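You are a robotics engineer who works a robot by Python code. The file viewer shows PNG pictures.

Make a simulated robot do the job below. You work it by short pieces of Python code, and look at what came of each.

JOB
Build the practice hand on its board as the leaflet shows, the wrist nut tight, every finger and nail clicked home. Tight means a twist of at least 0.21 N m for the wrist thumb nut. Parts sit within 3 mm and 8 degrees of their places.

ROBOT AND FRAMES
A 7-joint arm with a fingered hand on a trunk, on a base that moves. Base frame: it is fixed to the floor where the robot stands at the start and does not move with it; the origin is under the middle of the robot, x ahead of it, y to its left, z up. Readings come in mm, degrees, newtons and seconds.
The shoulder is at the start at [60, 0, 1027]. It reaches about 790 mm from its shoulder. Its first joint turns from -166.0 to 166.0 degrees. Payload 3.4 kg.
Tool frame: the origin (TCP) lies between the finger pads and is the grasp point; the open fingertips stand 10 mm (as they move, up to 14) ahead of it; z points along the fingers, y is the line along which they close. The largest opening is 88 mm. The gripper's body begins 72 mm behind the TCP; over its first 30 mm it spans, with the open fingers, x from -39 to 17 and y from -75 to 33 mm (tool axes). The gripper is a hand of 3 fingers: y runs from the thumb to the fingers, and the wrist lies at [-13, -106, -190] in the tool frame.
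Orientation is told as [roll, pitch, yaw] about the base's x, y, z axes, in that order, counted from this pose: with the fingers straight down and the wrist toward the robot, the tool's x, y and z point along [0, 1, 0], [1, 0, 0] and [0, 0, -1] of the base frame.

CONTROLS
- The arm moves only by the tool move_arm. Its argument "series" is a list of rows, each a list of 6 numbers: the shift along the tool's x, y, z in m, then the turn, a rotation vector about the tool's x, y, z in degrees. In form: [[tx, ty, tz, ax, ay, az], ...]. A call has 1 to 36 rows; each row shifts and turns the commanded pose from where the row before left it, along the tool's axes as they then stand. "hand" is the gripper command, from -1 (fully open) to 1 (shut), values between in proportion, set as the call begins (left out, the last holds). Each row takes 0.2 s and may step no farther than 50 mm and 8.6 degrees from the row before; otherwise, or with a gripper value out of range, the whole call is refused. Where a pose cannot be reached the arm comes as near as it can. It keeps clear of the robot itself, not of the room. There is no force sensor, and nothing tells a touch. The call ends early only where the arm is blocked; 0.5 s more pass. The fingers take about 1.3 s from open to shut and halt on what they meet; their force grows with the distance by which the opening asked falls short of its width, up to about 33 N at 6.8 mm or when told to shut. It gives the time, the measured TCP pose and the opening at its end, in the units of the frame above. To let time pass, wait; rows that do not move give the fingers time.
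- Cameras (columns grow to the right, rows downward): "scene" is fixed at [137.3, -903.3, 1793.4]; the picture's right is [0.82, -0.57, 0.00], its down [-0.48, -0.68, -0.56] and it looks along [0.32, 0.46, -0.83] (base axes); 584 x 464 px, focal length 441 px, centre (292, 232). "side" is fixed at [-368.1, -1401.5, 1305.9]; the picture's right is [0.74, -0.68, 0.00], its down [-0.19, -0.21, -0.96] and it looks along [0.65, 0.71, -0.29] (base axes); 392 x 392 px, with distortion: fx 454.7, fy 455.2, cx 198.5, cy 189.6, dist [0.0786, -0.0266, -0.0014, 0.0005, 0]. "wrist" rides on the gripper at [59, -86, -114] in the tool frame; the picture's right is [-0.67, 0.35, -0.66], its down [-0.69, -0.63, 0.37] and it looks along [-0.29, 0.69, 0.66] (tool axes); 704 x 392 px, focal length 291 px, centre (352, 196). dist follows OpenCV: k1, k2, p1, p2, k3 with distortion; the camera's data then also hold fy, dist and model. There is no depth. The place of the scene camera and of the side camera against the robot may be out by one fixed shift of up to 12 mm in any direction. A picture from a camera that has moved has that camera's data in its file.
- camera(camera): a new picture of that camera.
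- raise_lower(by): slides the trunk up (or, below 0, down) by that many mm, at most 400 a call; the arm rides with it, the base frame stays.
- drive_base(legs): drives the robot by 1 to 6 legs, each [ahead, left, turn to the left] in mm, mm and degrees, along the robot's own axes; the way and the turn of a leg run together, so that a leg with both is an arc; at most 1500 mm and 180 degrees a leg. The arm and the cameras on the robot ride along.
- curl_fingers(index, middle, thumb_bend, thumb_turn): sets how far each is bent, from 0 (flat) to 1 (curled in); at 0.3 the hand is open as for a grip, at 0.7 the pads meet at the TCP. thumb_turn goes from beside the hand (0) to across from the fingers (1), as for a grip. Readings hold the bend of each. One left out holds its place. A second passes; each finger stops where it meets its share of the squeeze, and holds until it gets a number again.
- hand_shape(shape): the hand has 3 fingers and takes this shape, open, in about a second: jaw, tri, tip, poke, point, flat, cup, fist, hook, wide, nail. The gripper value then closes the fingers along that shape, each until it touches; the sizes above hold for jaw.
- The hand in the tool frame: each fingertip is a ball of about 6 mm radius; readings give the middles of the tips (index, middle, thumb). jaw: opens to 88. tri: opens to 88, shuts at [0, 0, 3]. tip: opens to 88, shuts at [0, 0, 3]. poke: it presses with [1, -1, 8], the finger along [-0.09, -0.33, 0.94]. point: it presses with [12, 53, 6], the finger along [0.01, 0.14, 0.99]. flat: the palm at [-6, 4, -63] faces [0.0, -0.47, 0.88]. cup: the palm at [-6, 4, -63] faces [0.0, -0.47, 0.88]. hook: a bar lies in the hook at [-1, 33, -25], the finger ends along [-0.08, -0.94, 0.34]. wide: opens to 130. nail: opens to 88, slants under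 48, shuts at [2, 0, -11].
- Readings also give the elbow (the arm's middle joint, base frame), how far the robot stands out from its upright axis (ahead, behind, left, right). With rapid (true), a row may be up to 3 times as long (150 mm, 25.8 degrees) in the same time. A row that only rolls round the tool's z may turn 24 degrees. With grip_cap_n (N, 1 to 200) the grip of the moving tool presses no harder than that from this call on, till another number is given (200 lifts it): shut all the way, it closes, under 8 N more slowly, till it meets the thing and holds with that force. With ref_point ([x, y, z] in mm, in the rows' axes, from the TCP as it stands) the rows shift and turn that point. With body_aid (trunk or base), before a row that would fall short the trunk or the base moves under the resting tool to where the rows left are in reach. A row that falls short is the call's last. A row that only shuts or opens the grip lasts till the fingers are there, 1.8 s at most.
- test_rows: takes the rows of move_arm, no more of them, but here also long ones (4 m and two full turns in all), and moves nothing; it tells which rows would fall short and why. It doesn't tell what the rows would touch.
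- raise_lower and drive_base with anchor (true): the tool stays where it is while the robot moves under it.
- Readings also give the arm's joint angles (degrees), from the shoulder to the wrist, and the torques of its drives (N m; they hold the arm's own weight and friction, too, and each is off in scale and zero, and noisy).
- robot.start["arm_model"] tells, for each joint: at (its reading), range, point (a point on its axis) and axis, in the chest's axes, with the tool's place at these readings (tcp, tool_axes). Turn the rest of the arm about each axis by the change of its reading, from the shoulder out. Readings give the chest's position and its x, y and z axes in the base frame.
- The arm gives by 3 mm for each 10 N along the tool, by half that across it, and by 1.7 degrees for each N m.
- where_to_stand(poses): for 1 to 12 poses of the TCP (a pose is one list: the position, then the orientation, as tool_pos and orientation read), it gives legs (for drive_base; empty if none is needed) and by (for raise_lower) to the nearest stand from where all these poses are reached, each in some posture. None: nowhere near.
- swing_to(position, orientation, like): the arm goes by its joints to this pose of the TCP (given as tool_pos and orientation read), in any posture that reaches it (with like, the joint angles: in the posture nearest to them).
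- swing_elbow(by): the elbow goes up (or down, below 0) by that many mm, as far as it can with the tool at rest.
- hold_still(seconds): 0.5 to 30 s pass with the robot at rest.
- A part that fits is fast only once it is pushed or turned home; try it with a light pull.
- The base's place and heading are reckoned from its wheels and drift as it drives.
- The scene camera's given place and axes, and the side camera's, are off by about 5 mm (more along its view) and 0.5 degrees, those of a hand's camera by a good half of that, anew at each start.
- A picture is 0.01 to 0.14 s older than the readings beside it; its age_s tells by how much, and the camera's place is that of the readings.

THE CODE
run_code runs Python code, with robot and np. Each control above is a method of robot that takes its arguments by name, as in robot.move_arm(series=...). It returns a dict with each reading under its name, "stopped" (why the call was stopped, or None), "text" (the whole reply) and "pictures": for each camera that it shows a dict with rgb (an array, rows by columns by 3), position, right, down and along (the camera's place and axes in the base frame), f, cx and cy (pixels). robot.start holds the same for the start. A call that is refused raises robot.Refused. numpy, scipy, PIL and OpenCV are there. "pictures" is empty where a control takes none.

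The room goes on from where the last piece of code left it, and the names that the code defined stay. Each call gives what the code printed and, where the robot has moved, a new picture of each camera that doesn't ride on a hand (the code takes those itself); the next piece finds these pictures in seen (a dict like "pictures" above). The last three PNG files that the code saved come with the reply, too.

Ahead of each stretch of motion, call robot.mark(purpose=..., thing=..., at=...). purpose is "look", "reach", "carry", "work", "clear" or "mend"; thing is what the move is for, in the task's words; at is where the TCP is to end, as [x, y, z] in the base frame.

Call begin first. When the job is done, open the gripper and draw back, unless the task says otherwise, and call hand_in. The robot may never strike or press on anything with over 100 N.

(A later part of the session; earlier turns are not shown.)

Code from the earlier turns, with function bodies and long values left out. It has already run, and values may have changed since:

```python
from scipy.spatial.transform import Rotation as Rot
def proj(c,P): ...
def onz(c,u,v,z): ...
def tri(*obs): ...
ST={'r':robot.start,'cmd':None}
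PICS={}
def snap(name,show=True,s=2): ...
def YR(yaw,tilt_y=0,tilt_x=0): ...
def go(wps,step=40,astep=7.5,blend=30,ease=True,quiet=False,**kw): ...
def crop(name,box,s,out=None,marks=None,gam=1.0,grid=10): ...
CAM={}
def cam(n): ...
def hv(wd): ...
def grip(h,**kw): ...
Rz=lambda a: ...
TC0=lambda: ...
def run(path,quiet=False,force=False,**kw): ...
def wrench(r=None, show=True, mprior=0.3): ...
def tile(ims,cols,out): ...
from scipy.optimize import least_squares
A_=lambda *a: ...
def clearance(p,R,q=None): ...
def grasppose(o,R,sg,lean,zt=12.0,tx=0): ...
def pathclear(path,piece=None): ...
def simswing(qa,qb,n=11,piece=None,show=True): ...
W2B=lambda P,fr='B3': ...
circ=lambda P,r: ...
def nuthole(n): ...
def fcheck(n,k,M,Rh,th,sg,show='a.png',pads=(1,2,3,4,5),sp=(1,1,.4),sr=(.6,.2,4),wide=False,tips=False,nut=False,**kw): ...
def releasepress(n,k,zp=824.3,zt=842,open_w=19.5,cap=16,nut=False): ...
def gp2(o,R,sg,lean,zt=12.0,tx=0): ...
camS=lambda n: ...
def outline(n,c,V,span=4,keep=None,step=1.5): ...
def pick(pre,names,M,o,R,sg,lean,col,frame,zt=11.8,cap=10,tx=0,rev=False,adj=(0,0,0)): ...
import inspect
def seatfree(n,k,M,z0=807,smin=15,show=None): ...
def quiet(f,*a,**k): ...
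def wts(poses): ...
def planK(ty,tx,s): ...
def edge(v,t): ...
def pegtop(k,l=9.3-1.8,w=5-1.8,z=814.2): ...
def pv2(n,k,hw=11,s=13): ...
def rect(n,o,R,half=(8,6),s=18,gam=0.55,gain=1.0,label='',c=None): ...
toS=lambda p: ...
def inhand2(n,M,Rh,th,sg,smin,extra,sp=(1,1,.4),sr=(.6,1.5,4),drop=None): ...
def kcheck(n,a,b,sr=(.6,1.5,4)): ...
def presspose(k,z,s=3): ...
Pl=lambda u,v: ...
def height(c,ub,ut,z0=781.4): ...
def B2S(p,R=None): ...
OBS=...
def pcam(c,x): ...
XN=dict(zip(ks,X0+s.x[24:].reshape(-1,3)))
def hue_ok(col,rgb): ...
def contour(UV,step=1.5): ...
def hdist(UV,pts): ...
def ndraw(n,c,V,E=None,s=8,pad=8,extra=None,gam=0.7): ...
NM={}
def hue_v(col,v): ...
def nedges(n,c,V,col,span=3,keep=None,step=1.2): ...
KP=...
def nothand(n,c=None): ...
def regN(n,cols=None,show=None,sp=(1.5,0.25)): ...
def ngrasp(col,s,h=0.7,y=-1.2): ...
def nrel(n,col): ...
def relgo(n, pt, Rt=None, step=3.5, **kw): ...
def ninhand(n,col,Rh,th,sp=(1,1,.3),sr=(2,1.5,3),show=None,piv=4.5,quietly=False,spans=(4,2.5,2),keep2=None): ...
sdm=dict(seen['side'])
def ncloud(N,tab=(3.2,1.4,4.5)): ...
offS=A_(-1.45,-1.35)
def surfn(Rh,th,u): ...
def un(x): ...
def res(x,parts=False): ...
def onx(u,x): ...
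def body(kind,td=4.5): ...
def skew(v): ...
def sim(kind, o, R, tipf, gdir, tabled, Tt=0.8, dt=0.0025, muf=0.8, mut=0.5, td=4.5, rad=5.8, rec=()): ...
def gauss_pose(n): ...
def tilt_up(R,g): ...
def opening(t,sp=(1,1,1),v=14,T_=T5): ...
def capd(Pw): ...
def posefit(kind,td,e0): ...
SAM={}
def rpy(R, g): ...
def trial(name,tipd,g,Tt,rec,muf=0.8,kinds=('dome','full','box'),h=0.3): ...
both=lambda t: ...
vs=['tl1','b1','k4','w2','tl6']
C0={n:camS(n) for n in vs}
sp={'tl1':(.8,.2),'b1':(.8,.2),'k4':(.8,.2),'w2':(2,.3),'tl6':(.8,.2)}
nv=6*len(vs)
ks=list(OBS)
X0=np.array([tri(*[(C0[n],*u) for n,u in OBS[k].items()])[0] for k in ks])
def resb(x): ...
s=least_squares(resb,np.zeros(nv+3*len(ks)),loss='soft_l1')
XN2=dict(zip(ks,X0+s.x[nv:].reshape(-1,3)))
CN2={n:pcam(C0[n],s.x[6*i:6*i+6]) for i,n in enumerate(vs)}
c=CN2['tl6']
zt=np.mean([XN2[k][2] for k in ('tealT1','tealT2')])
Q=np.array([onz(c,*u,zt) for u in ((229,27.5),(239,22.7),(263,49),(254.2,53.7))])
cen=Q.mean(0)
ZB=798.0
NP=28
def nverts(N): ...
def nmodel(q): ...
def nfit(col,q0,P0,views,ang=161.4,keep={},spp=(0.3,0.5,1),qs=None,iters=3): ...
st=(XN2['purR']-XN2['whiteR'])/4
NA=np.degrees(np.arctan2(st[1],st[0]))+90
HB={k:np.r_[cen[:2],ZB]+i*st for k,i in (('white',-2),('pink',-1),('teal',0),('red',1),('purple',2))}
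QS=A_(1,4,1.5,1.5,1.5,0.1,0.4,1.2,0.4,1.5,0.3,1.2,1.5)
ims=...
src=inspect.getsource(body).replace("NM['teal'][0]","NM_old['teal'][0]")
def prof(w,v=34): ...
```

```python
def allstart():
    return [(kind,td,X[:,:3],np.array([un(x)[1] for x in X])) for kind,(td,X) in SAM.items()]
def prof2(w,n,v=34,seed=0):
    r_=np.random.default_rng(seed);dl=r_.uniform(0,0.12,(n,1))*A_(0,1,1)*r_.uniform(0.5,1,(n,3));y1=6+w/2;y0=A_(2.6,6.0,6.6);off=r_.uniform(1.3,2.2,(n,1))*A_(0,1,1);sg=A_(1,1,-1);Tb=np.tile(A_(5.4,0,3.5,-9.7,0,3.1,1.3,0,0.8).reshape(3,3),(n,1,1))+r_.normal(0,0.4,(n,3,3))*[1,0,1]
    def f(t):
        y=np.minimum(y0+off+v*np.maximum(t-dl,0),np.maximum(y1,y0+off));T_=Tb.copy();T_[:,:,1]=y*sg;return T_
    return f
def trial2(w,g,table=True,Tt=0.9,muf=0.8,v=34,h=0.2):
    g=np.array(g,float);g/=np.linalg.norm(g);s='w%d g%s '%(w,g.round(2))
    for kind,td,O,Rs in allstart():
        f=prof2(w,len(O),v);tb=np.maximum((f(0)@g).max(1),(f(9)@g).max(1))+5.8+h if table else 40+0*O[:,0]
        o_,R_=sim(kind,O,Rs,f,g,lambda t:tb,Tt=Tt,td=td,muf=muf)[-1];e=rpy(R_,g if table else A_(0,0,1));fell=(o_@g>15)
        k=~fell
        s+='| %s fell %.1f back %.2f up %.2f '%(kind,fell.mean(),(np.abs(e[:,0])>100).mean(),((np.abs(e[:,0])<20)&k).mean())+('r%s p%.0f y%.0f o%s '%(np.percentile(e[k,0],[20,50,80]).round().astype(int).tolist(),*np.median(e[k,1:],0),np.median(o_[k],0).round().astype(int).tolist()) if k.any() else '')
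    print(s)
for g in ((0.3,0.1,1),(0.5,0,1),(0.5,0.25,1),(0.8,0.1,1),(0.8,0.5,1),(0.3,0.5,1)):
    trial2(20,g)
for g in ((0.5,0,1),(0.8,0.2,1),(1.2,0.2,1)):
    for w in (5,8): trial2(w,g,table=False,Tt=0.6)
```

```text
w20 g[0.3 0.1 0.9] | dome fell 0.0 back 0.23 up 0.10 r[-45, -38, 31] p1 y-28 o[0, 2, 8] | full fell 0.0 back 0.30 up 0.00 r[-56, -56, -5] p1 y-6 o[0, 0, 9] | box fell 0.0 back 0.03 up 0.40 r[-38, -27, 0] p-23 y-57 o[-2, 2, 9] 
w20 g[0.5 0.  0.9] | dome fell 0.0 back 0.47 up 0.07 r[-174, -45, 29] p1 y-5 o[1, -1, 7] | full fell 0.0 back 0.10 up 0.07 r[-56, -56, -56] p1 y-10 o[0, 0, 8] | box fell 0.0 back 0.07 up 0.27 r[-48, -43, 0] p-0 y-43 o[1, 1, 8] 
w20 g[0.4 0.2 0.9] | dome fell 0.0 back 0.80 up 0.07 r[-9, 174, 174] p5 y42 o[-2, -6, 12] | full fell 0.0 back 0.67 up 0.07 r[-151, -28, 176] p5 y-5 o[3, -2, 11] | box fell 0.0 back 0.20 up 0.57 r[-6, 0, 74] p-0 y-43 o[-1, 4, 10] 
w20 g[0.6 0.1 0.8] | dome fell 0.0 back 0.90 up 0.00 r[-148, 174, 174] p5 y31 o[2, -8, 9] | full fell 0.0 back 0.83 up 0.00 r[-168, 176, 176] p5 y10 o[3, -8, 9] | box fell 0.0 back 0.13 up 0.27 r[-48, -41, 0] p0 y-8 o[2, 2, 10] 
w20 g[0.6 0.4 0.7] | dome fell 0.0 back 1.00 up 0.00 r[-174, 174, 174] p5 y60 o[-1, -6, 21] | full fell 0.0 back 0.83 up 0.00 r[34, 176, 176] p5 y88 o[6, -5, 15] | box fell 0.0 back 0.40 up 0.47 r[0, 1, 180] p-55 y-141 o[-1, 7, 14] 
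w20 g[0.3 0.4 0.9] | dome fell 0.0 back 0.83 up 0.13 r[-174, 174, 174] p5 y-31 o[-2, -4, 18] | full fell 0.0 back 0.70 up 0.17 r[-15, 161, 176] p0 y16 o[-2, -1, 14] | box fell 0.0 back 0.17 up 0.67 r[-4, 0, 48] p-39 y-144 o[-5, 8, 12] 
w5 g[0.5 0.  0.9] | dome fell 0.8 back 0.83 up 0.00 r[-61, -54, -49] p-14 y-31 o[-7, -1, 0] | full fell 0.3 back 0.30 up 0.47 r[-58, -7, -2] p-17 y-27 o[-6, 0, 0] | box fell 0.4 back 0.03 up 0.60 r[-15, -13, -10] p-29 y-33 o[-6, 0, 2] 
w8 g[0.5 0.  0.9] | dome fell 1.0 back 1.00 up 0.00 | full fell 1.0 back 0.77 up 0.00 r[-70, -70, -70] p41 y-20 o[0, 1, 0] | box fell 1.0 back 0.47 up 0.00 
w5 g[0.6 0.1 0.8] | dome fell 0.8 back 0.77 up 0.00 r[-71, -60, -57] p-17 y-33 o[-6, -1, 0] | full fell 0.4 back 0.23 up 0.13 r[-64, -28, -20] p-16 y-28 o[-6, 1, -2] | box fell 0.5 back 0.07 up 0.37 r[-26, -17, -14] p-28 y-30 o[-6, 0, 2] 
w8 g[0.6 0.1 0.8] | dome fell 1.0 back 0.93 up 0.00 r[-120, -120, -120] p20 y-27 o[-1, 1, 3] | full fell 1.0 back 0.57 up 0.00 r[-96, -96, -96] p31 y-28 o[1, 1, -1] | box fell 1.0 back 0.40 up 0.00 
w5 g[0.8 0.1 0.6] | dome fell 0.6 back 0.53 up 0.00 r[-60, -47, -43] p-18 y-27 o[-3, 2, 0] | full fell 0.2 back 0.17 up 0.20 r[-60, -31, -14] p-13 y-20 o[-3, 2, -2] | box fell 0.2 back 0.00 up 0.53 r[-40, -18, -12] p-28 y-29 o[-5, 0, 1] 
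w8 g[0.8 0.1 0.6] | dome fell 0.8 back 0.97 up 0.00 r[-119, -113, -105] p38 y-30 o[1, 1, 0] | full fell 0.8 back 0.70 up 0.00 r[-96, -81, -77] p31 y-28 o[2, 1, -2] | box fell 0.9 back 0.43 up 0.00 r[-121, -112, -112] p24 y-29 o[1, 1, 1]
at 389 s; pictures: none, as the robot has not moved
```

```python
def trial3(w,g,v=34,h=0.,Tt=0.8,muf=0.8,mut=0.5):
    g=np.array(g,float);g/=np.linalg.norm(g);s='w%d v%d h%.1f g%s '%(w,v,h,g.round(2))
    for kind,td,O,Rs in allstart():
        O,Rs=np.r_[O,O],np.r_[Rs,Rs];f=prof2(w,len(O),v);tb=(f(0)@g).max(1)+5.8+h
        o_,R_=sim(kind,O,Rs,f,g,lambda t:tb,Tt=Tt,td=td,muf=muf,mut=mut)[-1];e=rpy(R_,g)
        s+='| %s back %.2f up %.2f near %.2f '%(kind,(np.abs(e[:,0])>100).mean(),(np.abs(e[:,0])<20).mean(),((e[:,0]<-20)&(e[:,0]>-100)).mean())
    print(s)
for gx in (0.12,0.2,0.3):
    for gy in (-0.1,0,0.1): trial3(18,(gx,gy,1),h=-0.8)
trial3(18,(0.2,0,1),v=12,h=-0.8,Tt=1.1);trial3(18,(0.2,0,1),h=-2);trial3(18,(0.2,0,1),h=1)
```

```text
w18 v34 h-0.8 g[ 0.1 -0.1  1. ] | dome back 0.13 up 0.05 near 0.70 | full back 0.08 up 0.10 near 0.73 | box back 0.00 up 0.43 near 0.55 
w18 v34 h-0.8 g[0.1 0.  1. ] | dome back 0.12 up 0.00 near 0.88 | full back 0.12 up 0.10 near 0.73 | box back 0.00 up 0.33 near 0.65 
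w18 v34 h-0.8 g[0.1 0.1 1. ] | dome back 0.15 up 0.00 near 0.85 | full back 0.18 up 0.02 near 0.75 | box back 0.07 up 0.17 near 0.77 
w18 v34 h-0.8 g[ 0.2 -0.1  1. ] | dome back 0.12 up 0.08 near 0.73 | full back 0.07 up 0.17 near 0.68 | box back 0.02 up 0.32 near 0.67 
w18 v34 h-0.8 g[0.2 0.  1. ] | dome back 0.13 up 0.00 near 0.85 | full back 0.12 up 0.03 near 0.78 | box back 0.00 up 0.22 near 0.77 
w18 v34 h-0.8 g[0.2 0.1 1. ] | dome back 0.15 up 0.00 near 0.85 | full back 0.18 up 0.00 near 0.77 | box back 0.07 up 0.12 near 0.82 
w18 v34 h-0.8 g[ 0.3 -0.1  0.9] | dome back 0.10 up 0.07 near 0.73 | full back 0.05 up 0.03 near 0.70 | box back 0.00 up 0.28 near 0.70 
w18 v34 h-0.8 g[0.3 0.  1. ] | dome back 0.08 up 0.02 near 0.78 | full back 0.13 up 0.08 near 0.75 | box back 0.03 up 0.18 near 0.78 
w18 v34 h-0.8 g[0.3 0.1 0.9] | dome back 0.15 up 0.00 near 0.85 | full back 0.20 up 0.00 near 0.80 | box back 0.10 up 0.05 near 0.85 
w18 v12 h-0.8 g[0.2 0.  1. ] | dome back 0.15 up 0.03 near 0.78 | full back 0.18 up 0.02 near 0.78 | box back 0.03 up 0.32 near 0.65 
w18 v34 h-2.0 g[0.2 0.  1. ] | dome back 0.12 up 0.00 near 0.88 | full back 0.10 up 0.05 near 0.78 | box back 0.00 up 0.03 near 0.97 
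w18 v34 h1.0 g[0.2 0.  1. ] | dome back 0.13 up 0.20 near 0.55 | full back 0.12 up 0.03 near 0.82 | box back 0.02 up 0.53 near 0.43
at 389 s; pictures: none, as the robot has not moved
```

```python
c=cam('tl6');Rl=YR(71.4,-10,-2)
p,R=ST['cmd'];pn=p+[0,0,789.0-c['tp'][2]];Rn=Rl@c['tR'].T@R
go([(p+[0,0,-2],Rn),(pn,Rn)],step=2.5,astep=3.5,blend=1.2)
snap('tl7');regN('tl7',sp=(1.5,.25));wrench();c=cam('tl7');print((PICS['tl7']['tips']@c['tR'].T+c['tp'])[:,2]-779.5,camS('tl7')['tp'])
```

```text
t 390.0 pos [453.2, -733.4, 790.2] ori [-9.9, -2.1, 71.5] w 4.2 stop None | cmd [ 450.  -735.   787.8] [-10.3  -1.9  71. ]
   q [72.3, 46.8, 16.2, 92.1, 25.6, 65.2, -149.0] tq [0.46, -8.57, 0.04, -2.62, -0.4, -0.41, -0.11] chest [114.2, -452.5, 1023.6]
tl7 regN [-1.44 -0.68  0.6   0.07  0.05  0.14] tp [ 451.28 -733.82  790.88] {'pink': (105, 0.29), 'white': (162, 0.33), 'red': (38, 0.4), 'purple': (16, 1.03)}
   F [-0.6 -0.8 -7.8] Mz 0.01 +- 0.06 resid [ 0.85  2.47 -1.2   1.51 -0.64 -0.76 -0.09]
[8.8 9.4 9.7] [ 452.7 -733.1  790.3]
at 390 s; pictures: scene, side, tl7.png
```

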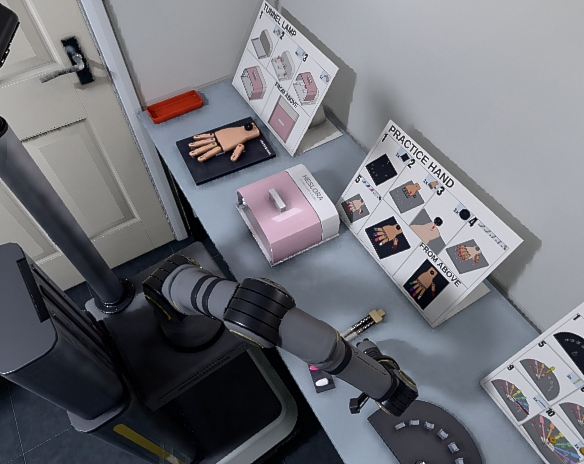

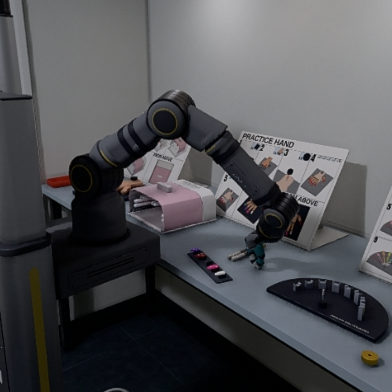

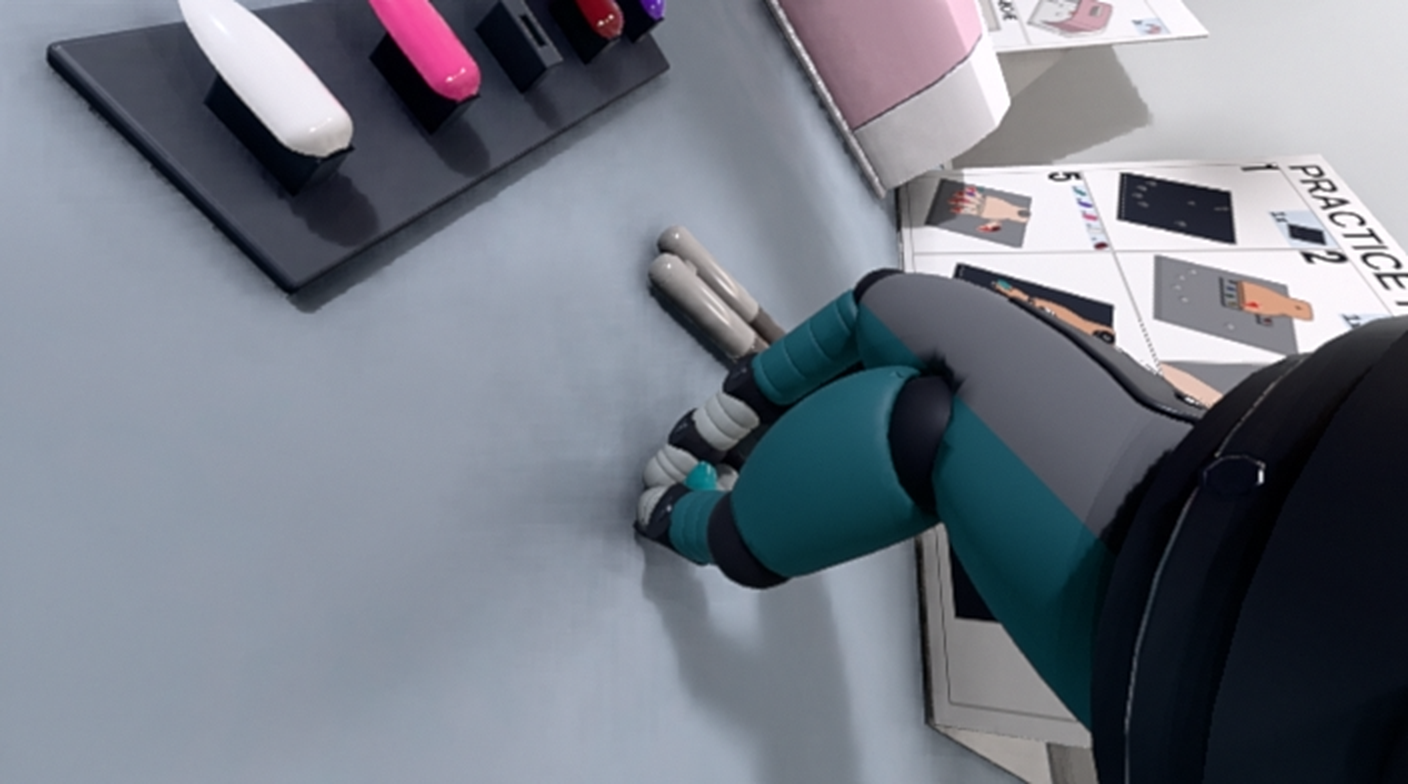

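```python
print(PICS['tl7']['tips'].tolist())
p,R=ST['cmd'];run([(p+[0,0,2.0],R)]);wrench()
grip(hv(18),grip_cap_n=30);wrench()
snap('tl8');regN('tl8',sp=(1.5,.25));crop('tl8',(295,200,395,300),10,'a.png',gam=0.7)
```

```text
[[4.5, 3.4, 2.0], [-8.6, 5.5, 3.7], [1.2, -7.3, 1.2]]
t 390.8 pos [452.8, -733.2, 789.4] ori [-9.9, -2.1, 71.5] w 4.3 stop None | cmd [ 450.  -735.   789.8] [-10.3  -1.9  71. ]
   q [72.4, 46.7, 16.2, 92.1, 25.5, 65.3, -149.0] tq [0.36, -10.29, 0.79, -3.3, 0.0, 0.09, -0.06] chest [114.5, -452.7, 1023.3]
   F [-0.7 -0.3 -2.7] Mz -0.02 +- 0.06 resid [ 0.75  0.7  -0.46  0.84 -0.24 -0.25 -0.04]
t 392.5 pos [454.5, -734.6, 789.2] ori [-9.9, -2.1, 71.5] w 16.2 stop None | cmd [ 450.  -735.   789.8] [-10.3  -1.9  71. ]
   q [72.3, 46.7, 16.1, 92.2, 25.4, 65.2, -149.0] tq [-0.47, -9.81, 1.63, -3.15, 0.34, 0.02, -0.05] chest [114.4, -452.9, 1023.3]
   tips [[4.6, 7.7, 0.8], [-9.0, 10.2, 2.0], [0.6, -1.6, -2.1]] bend [0.71, 0.68, 0.82, 1.0]
   F [ 1.3  0.7 -3.7] Mz -0.07 +- 0.06 resid [-0.08  1.19  0.37  0.98  0.1  -0.32 -0.03]
tl8 regN [-2.37 -0.4  -0.01 -0.23  0.06  0.04] tp [ 450.4  -734.76  789.97] {'pink': (103, 0.33), 'white': (160, 0.3), 'red': (34, 0.3), 'purple': (14, 0.87)}
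at 393 s; pictures: scene, side, tl8.png, a.png
```

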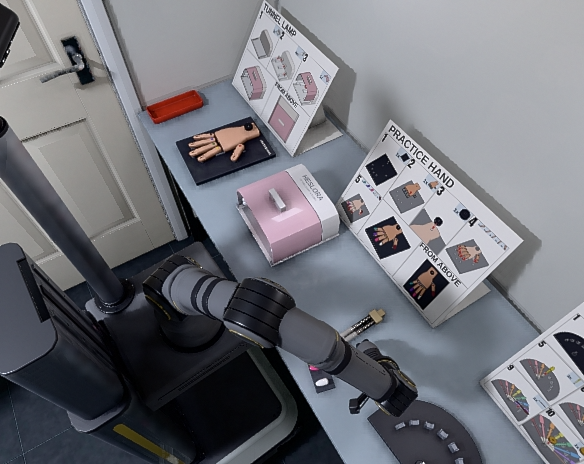

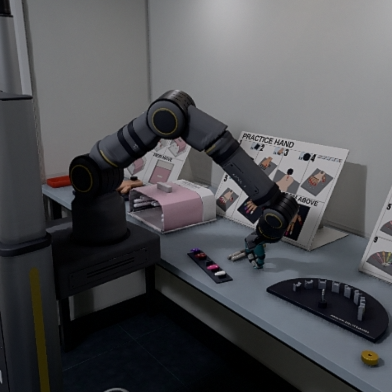

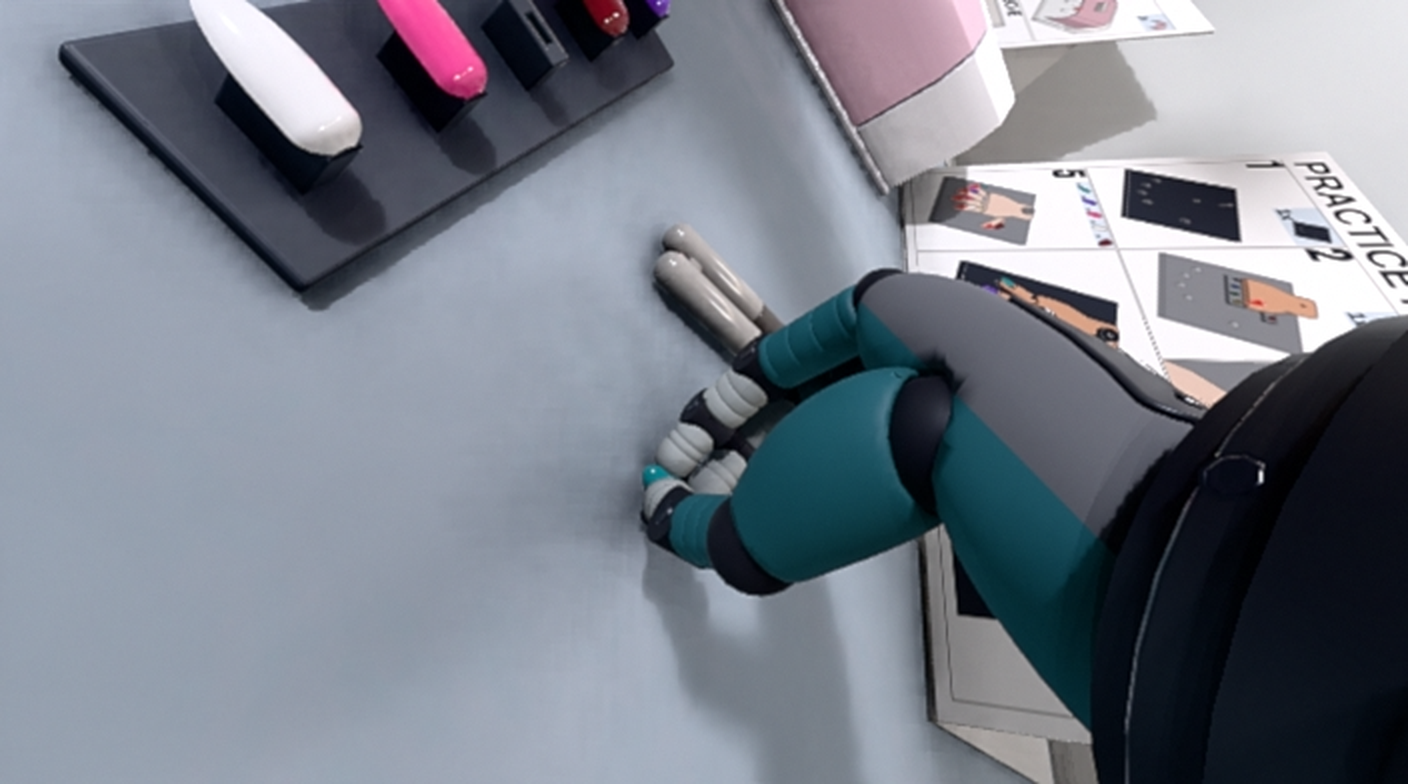

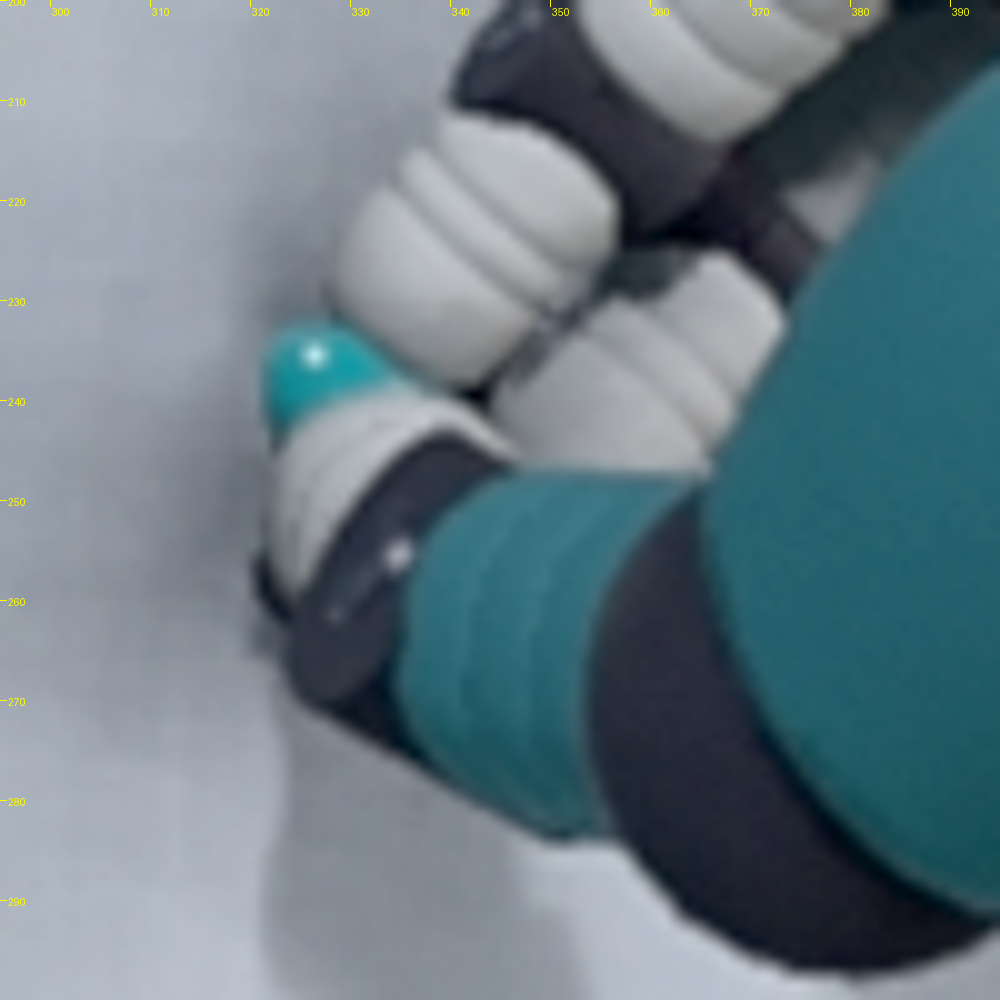

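```python
ims=[]
for n in ('w2','tl1','k0','tl3','k6','tl7','tl8'):
    u=proj(TC0(),PICS[n]['tips'][2]).round().astype(int)+[-2,8];ims.append(crop(n,(*(u-26),*(u+26)),7,gam=0.55,marks=[proj(TC0(),PICS[n]['tips'][2])]));print(n,PICS[n]['tips'][2])
acc=np.mean([np.asarray(robot.camera(camera='side')['pictures']['side']['rgb']).astype(float) for i in range(6)],0);sdm['rgb']=acc.astype(np.uint8)
ims.append(crop(sdm,(246,248,272,274),14,gam=0.7))
tile(ims,4,'a.png');c=cam('tl8');print(proj(seen['side'],PICS['tl8']['tips']@c['tR'].T+c['tp'])+offS)
for h in (1,3,5,7,9): print(h,c['tR'].T@(onz(c,324.2,233.8,779.8+h)-c['tp']))
```

```text
w2 [ -0.5 -50.    1. ]
tl1 [ -0.2 -31.3   2.2]
k0 [  0.2 -24.    2.2]
tl3 [ -0.1 -16.6   2.1]
k6 [  0.1 -12.5   1.8]
tl7 [ 1.2 -7.3  1.2]
tl8 [ 0.6 -1.6 -2.1]
[[254.9 265.7]
 [259.1 263.9]
 [258.1 265.9]]
1 [6.8 7.1 8.4]
3 [7.6 5.4 6.1]
5 [8.5 3.7 3.9]
7 [9.4 2.  1.6]
9 [10.3  0.3 -0.6]
at 393 s; pictures: a.png
```

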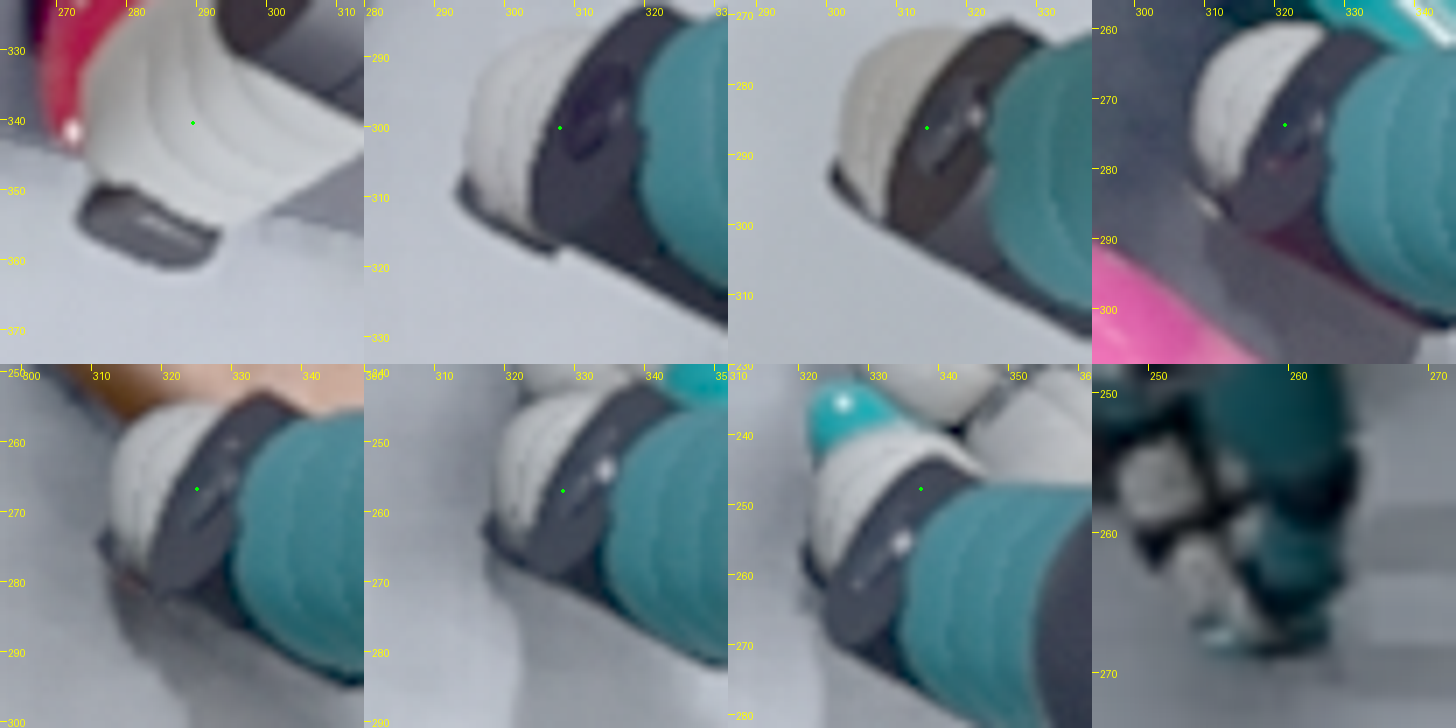

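```python
p,R=ST['cmd'];ey=R[:,1].copy();ey[2]=0;ex=R[:,0].copy();ex[2]=0;up=A_(0,0,1)
run([(p+3.5*ey+1.2*up,R),(p+8*ey+3*up,R),(p+12*ey+5.5*up,R),(p+12.5*ey+11*up,R),(p+12*ey+20*up,R),(p+6*ey-10*ex+27*up,R),(p+0*ey-22*ex+29*up,R),(p-2*ey-26*ex+29*up,R)])
snap('tl9');regN('tl9',sp=(1.5,.25));print(PICS['tl9']['tips'].tolist());crop('tl9',(240,200,340,300),11,'a.png',gam=0.7)
```

```text
t 394.6 pos [477.4, -744.5, 818.0] ori [-9.7, -2.1, 71.5] w 17.2 stop None | cmd [ 473.5 -745.4  818.8] [-10.3  -1.9  71. ]
   q [70.1, 46.6, 16.6, 85.7, 25.1, 69.9, -144.0] tq [-0.28, -10.77, 1.33, -4.45, 0.29, 0.4, -0.03] chest [114.7, -453.0, 1023.4]
tl9 regN [-1.49 -0.31  0.12 -0.13  0.03 -0.02] tp [ 474.48 -744.56  818.48] {'pink': (69, 0.28), 'white': (122, 0.29)}
[[4.5, 14.6, 4.0], [-9.0, 14.0, 3.5], [-0.1, -15.7, 2.2]]
at 395 s; pictures: scene, side, tl9.png, a.png
```

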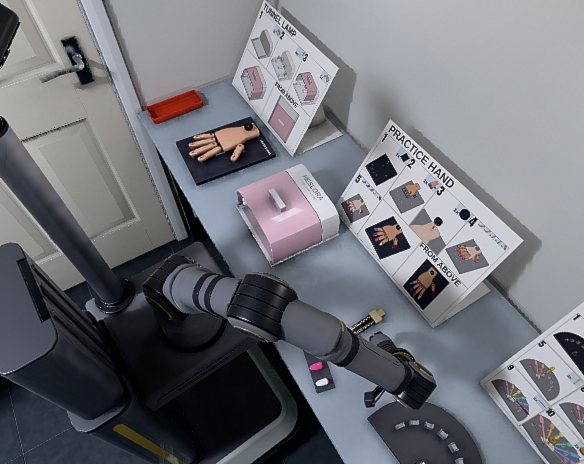

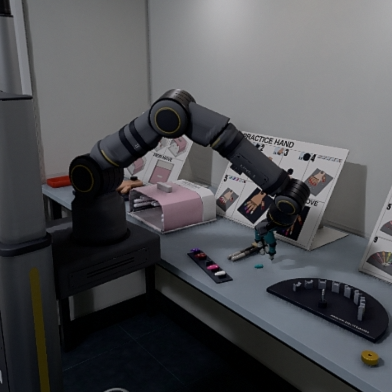

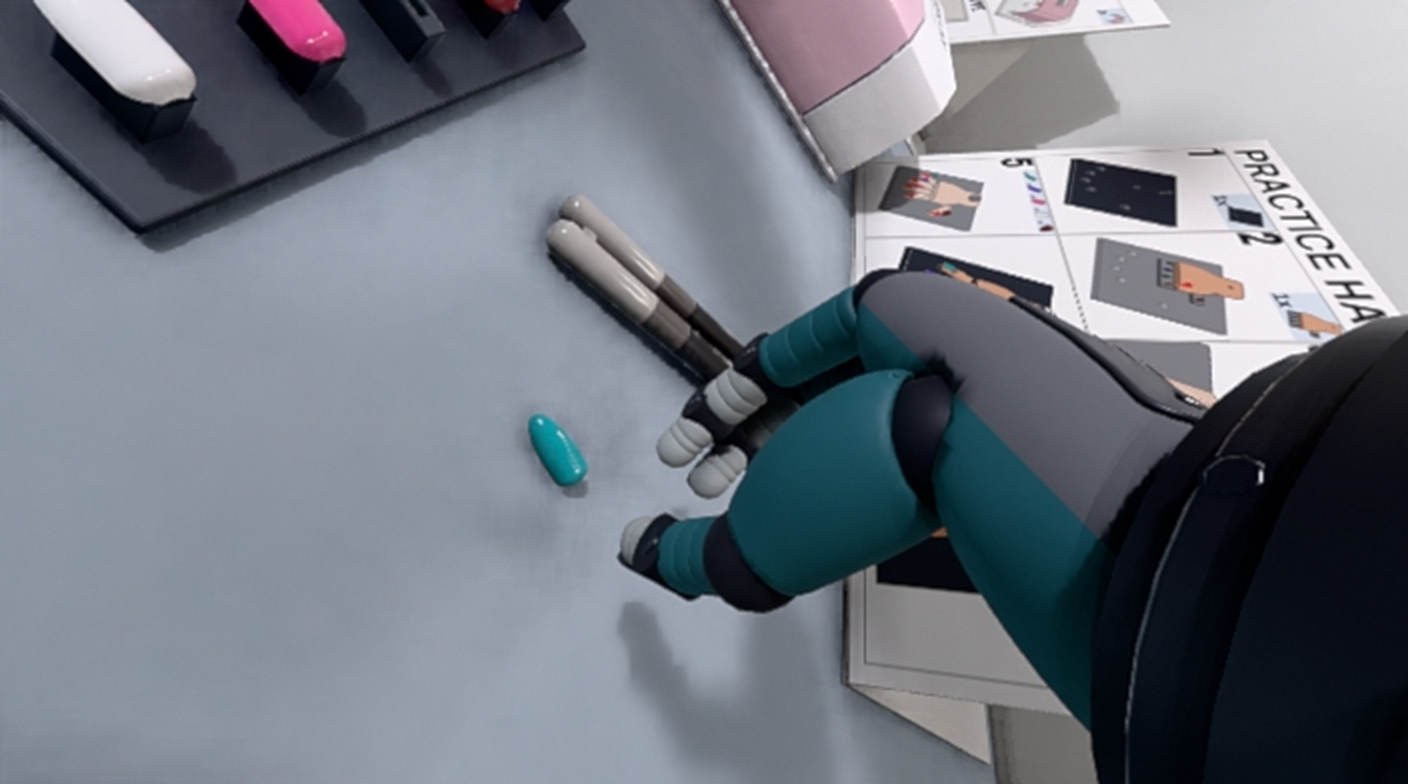

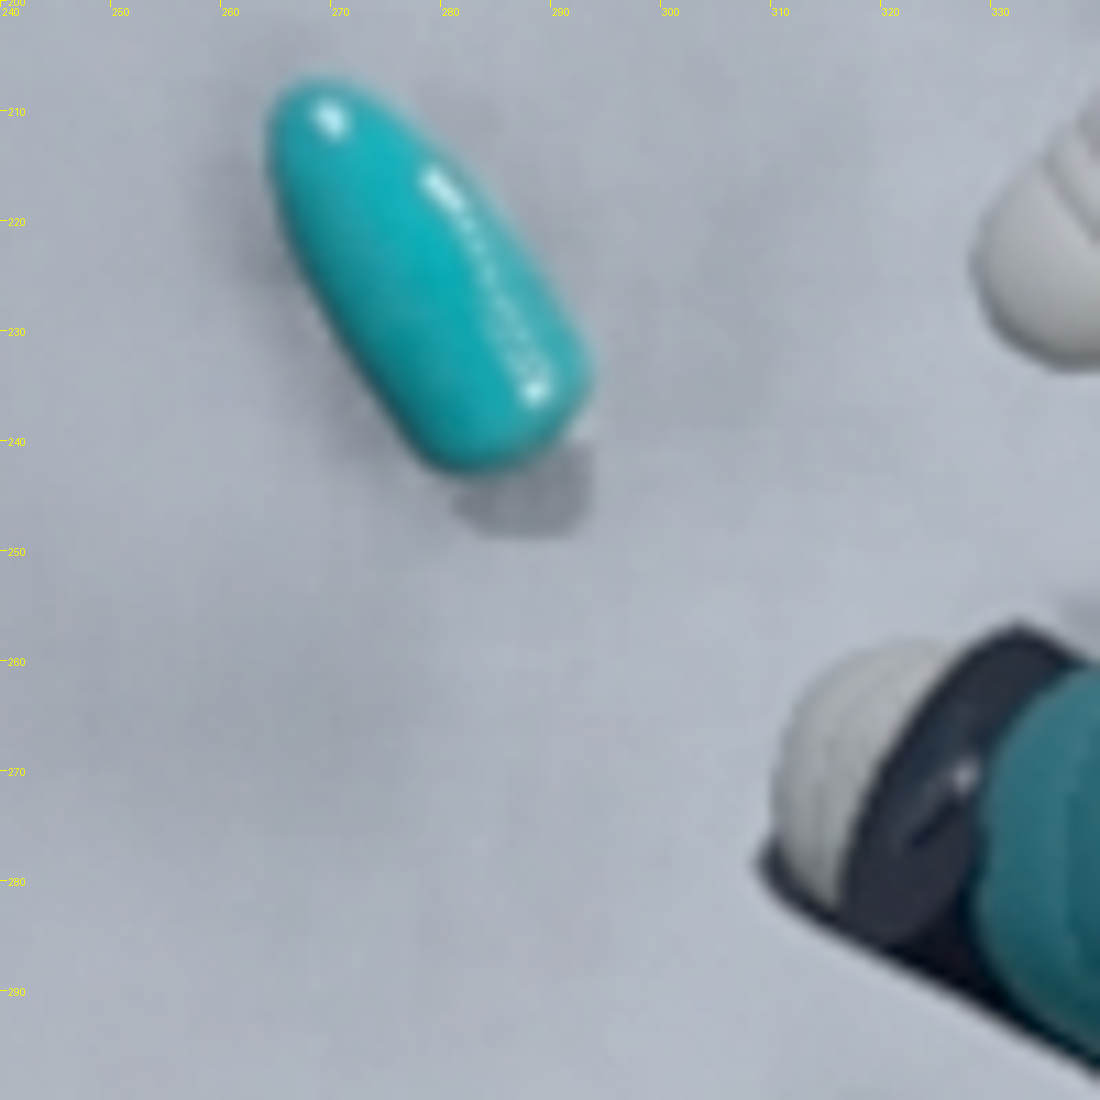

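```python
NT0=NM['teal'][0];qq=np.array([-7.7,16.2,5.43,4.2,-0.2,0.36,2.2,5.2,1.0,-0.2,1.7,1.3,-0.2])
N,o,R,im=nfit('teal',qq,HB['teal'],['tl1','b1'],NA,qs=A_(.3,1,.5,.5,.2,.05,.2,.6,.2,.3,.12,.4,.3));NM['teal']=(N,o,R)
V0=nverts(N);c=cam('tl9');ZT=780.8
P0=onz(c,280,228,ZT+4);R_=Rz(140);E=nedges('tl9',c,V0@R_.T+P0-R_@[2,0,1],'teal',6)
def wpose(x): return A_(*x[:3]),Rot.from_euler('xyz',x[3:6],degrees=True).as_matrix()
for roll in (20,0,-15,-30,-45,-60,-75):
    def rs(y):
        o,R=wpose(np.r_[y[:3],roll,y[3:5]]);return np.r_[hdist(proj(c,V0@R.T+o),E)-y[5],(y[2]-ZT-4)/3,y[3]/20,y[5]/0.1]
    s=least_squares(rs,np.r_[P0,0,140,0],loss='soft_l1');o,R=wpose(np.r_[s.x[:3],roll,s.x[3:5]]);Vw=(V0@R.T+o).reshape(-1,3)
    print(roll,'cost %.2f'%s.cost,s.x.round(1),'lowest body z %.1f'%Vw[:,2].min())
    if roll==-45: E=nedges('tl9',c,V0@R.T+o,'teal',2.5)
acc=np.mean([np.asarray(robot.camera(camera='side')['pictures']['side']['rgb']).astype(float) for i in range(6)],0);sdm['rgb']=acc.astype(np.uint8)
tile([ndraw('tl9',c,V0@R.T+o,E,12,pad=10),crop(sdm,(250,260,268,275),36,gam=0.8)],2,'a.png');print(len(E),c['position'])
```

```text
teal q [-7.8  16.19  5.57  4.56 -0.31  0.36  2.15  5.26  1.16 -0.36  1.74  1.41 -0.19] sd(t,e,lo) [0.37 0.18 0.37] o [ 367.03 -642.32  798.  ] ang 160.8 dx [-0.1   0.23] off 0.16 [(89, 0.18), (84, 0.32)]
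20 cost 38.25 [ 461.5 -732.4  782.    16.   136.2    1.7] lowest body z 776.7
0 cost 14.90 [ 458.8 -734.7  787.    17.1  135.4    0.4] lowest body z 781.7
-15 cost 5.17 [ 459.9 -733.9  785.8   -6.3  156.9    0. ] lowest body z 783.1
-30 cost 5.65 [ 462.2 -732.1  782.2   -0.5  151.5   -0. ] lowest body z 778.9
-45 cost 5.79 [ 462.2 -732.1  782.    -0.5  150.8   -0. ] lowest body z 777.7
-60 cost 3.44 [ 459.8 -734.   785.5   -7.5  155.3    0. ] lowest body z 780.0
-75 cost 7.06 [ 456.6 -736.4  790.5   25.5  131.7    0.1] lowest body z 781.8
80 [ 374.3 -806.1  920.2]
at 395 s; pictures: a.png
```

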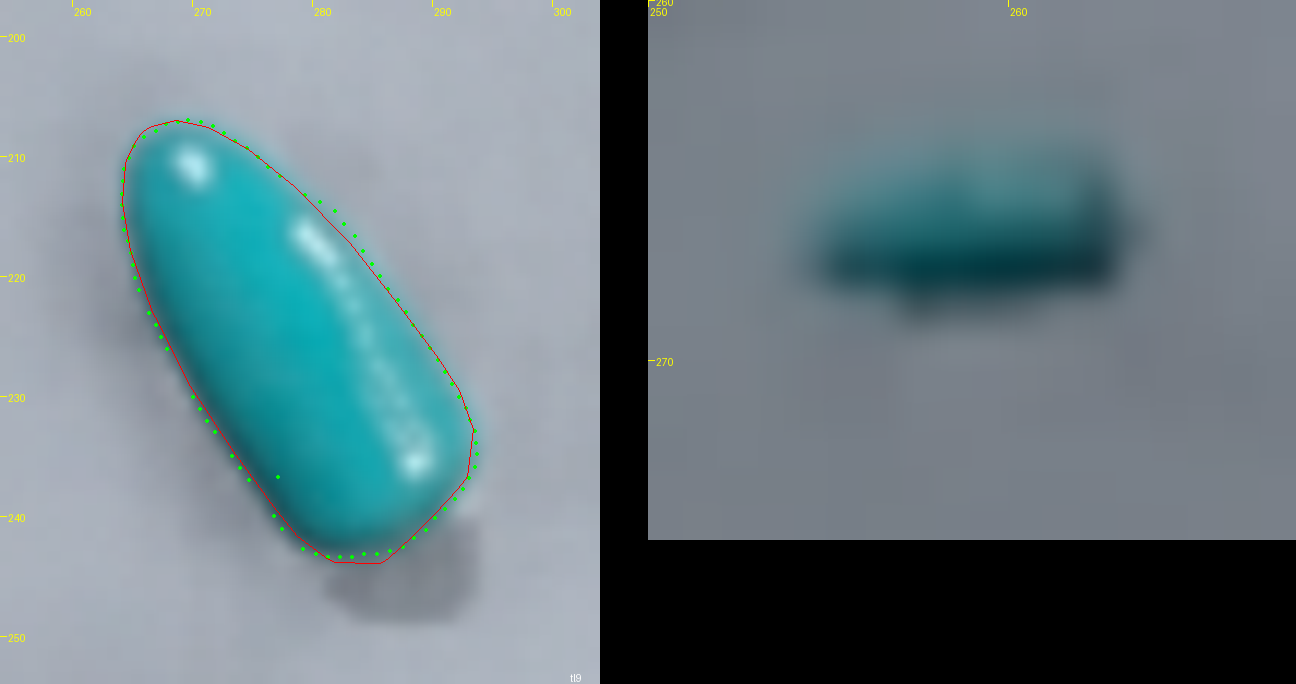

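```python
ims=[rect('tl6',np.r_[HB['teal'][:2],786.1],Rz(NA),half=(28,14),s=12,gam=0.8,gain=1.7),rect('tl9',np.r_[HB['white'][:2],786.1],Rz(NA),half=(28,14),s=12,gam=0.8,gain=1.7),
     rect('tl9',A_(460,-734,ZT),Rz(152),half=(28,14),s=12,gam=1.3,gain=1.5),rect('tl1',np.r_[HB['teal'][:2],786.1],Rz(NA),half=(28,14),s=12,gam=0.8,gain=2)]
tile(ims,2,'a.png')
accs=np.mean([np.asarray(robot.camera(camera='scene')['pictures']['scene']['rgb']).astype(float) for i in range(4)],0);scm=dict(seen['scene']);scm['rgb']=accs.astype(np.uint8)
u=proj(seen['scene'],A_(460,-734,785)).round().astype(int);crop(scm,(*(u-20),*(u+20)),14,'b.png')
```

```text
at 395 s; pictures: a.png, b.png
```

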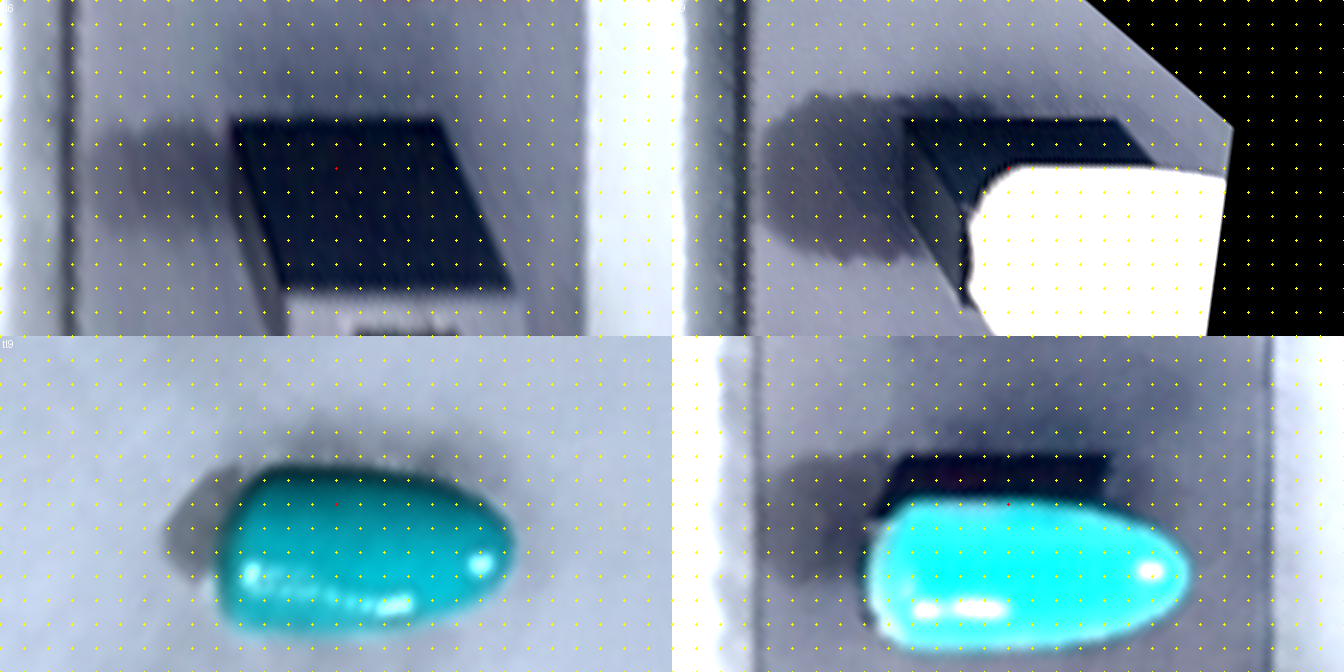

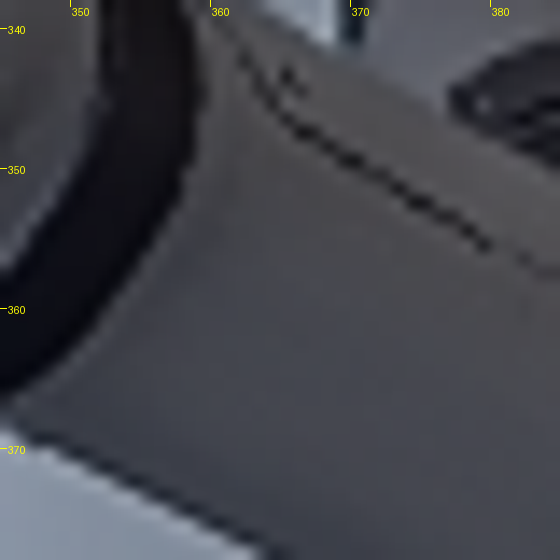

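```python
Ld=Rz(NA)@[-1.0,-0.07,0]
SP=np.array([(-8.6,3.3),(-10.3,2.6),(-11.9,1.0),(-13.4,-0.9),(-14.5,-3),(-13.6,-4.8),(-11.8,-6.0)]);SPw=np.c_[SP,0*SP[:,0]]@Rz(152).T+A_(460,-734,ZT)
SPu=proj(c,SPw)
def shadow(V,zt): W=V.reshape(-1,3);return np.c_[W[:,:2]+(W[:,2:]-zt)*Ld[:2],0*W[:,0]+zt]
E=E[hdist(proj(c,V0@R.T+o),E)>-1.5]
for roll in (0,-15,-25,-35,-45,-55,-65):
    def rs(y):
        o,R=wpose(np.r_[y[:3],roll,y[3:5]]);V=V0@R.T+o;return np.r_[(hdist(proj(c,V),E)-y[5])/0.7,hdist(proj(c,shadow(V,y[6])),SPu)/0.5,y[3]/15,y[5]/0.15,(y[6]-ZT)/0.7]
    s=least_squares(rs,np.r_[460,-734,785,0,150,0,ZT],loss='soft_l1');o,R=wpose(np.r_[s.x[:3],roll,s.x[3:5]]);Vw=(V0@R.T+o).reshape(-1,3)
    tabc=lambda d:(o+R@[0,1.0,-d])[2]
    print(roll,'cost %.2f'%s.cost,s.x.round(1),'lowest body above table %.1f'%(Vw[:,2].min()-s.x[6]),'tab depth to reach the table %.1f'%((o[2]+R[2,1]-s.x[6])/R[2,2]))
```

```text
0 cost 16.67 [ 459.6 -733.9  785.8  -11.5  162.1    0.8  781.1] lowest body above table 2.0 tab depth to reach the table 4.8
-15 cost 6.40 [ 460.2 -733.7  785.3   -6.9  157.4    0.1  781. ] lowest body above table 1.6 tab depth to reach the table 4.2
-25 cost 5.78 [ 460.6 -733.4  784.6   -3.8  154.    -0.1  780.6] lowest body above table 0.9 tab depth to reach the table 4.0
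-35 cost 6.53 [ 460.7 -733.4  784.4   -2.4  152.3   -0.3  780.5] lowest body above table 0.2 tab depth to reach the table 4.1
-45 cost 5.88 [ 460.6 -733.5  784.5   -3.9  152.8   -0.2  780.5] lowest body above table -0.5 tab depth to reach the table 4.6
-55 cost 5.25 [ 460.3 -733.7  784.8   -6.3  154.4   -0.   780.7] lowest body above table -1.1 tab depth to reach the table 5.7
-65 cost 8.09 [ 459.8 -734.   785.5   -9.8  156.9    0.2  781. ] lowest body above table -1.3 tab depth to reach the table 8.5
at 395 s; pictures: none, as the robot has not moved
```

```python
Cc,Dc=XN2['C'],XN2['D'];ex_=(Cc-Dc);ex_[2]=0;ex_/=np.linalg.norm(ex_);Rv=np.c_[ex_,[0,0,1],np.cross(ex_,[0,0,1])]
mid=np.r_[((Cc+Dc)/2)[:2],785]
ims=[rect(n,mid,Rv,half=(26,8),s=14,gam=0.6,gain=1.2) for n in ('tl6','tl7','tl8')]
ey_=XN2['A']-Cc;ey_[2]=0;ey_/=np.linalg.norm(ey_);Rv2=np.c_[ey_,[0,0,1],np.cross(ey_,[0,0,1])]
ims+=[rect(n,np.r_[(Cc+ey_*22)[:2],785],Rv2,half=(26,8),s=14,gam=0.6,gain=1.2) for n in ('b1','k4')]
tile(ims,2,'a.png')
# corner of the lamp's foot and of the leaflet's foot, seen in several registered views
tile([crop(n,(*(A_(*u)-14).astype(int),*(A_(*u)+14).astype(int)),11,gam=0.8) for n,u in (('b1',(401,82)),('k4',(426,103)),('tl6',(454,92)),('tl9',(418,89)),('b1',(406,330)),('k4',(410,369)),('tl6',(499,363)),('tl9',(424,342)))],4,'b.png')
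```

```text
at 395 s; pictures: a.png, b.png
```

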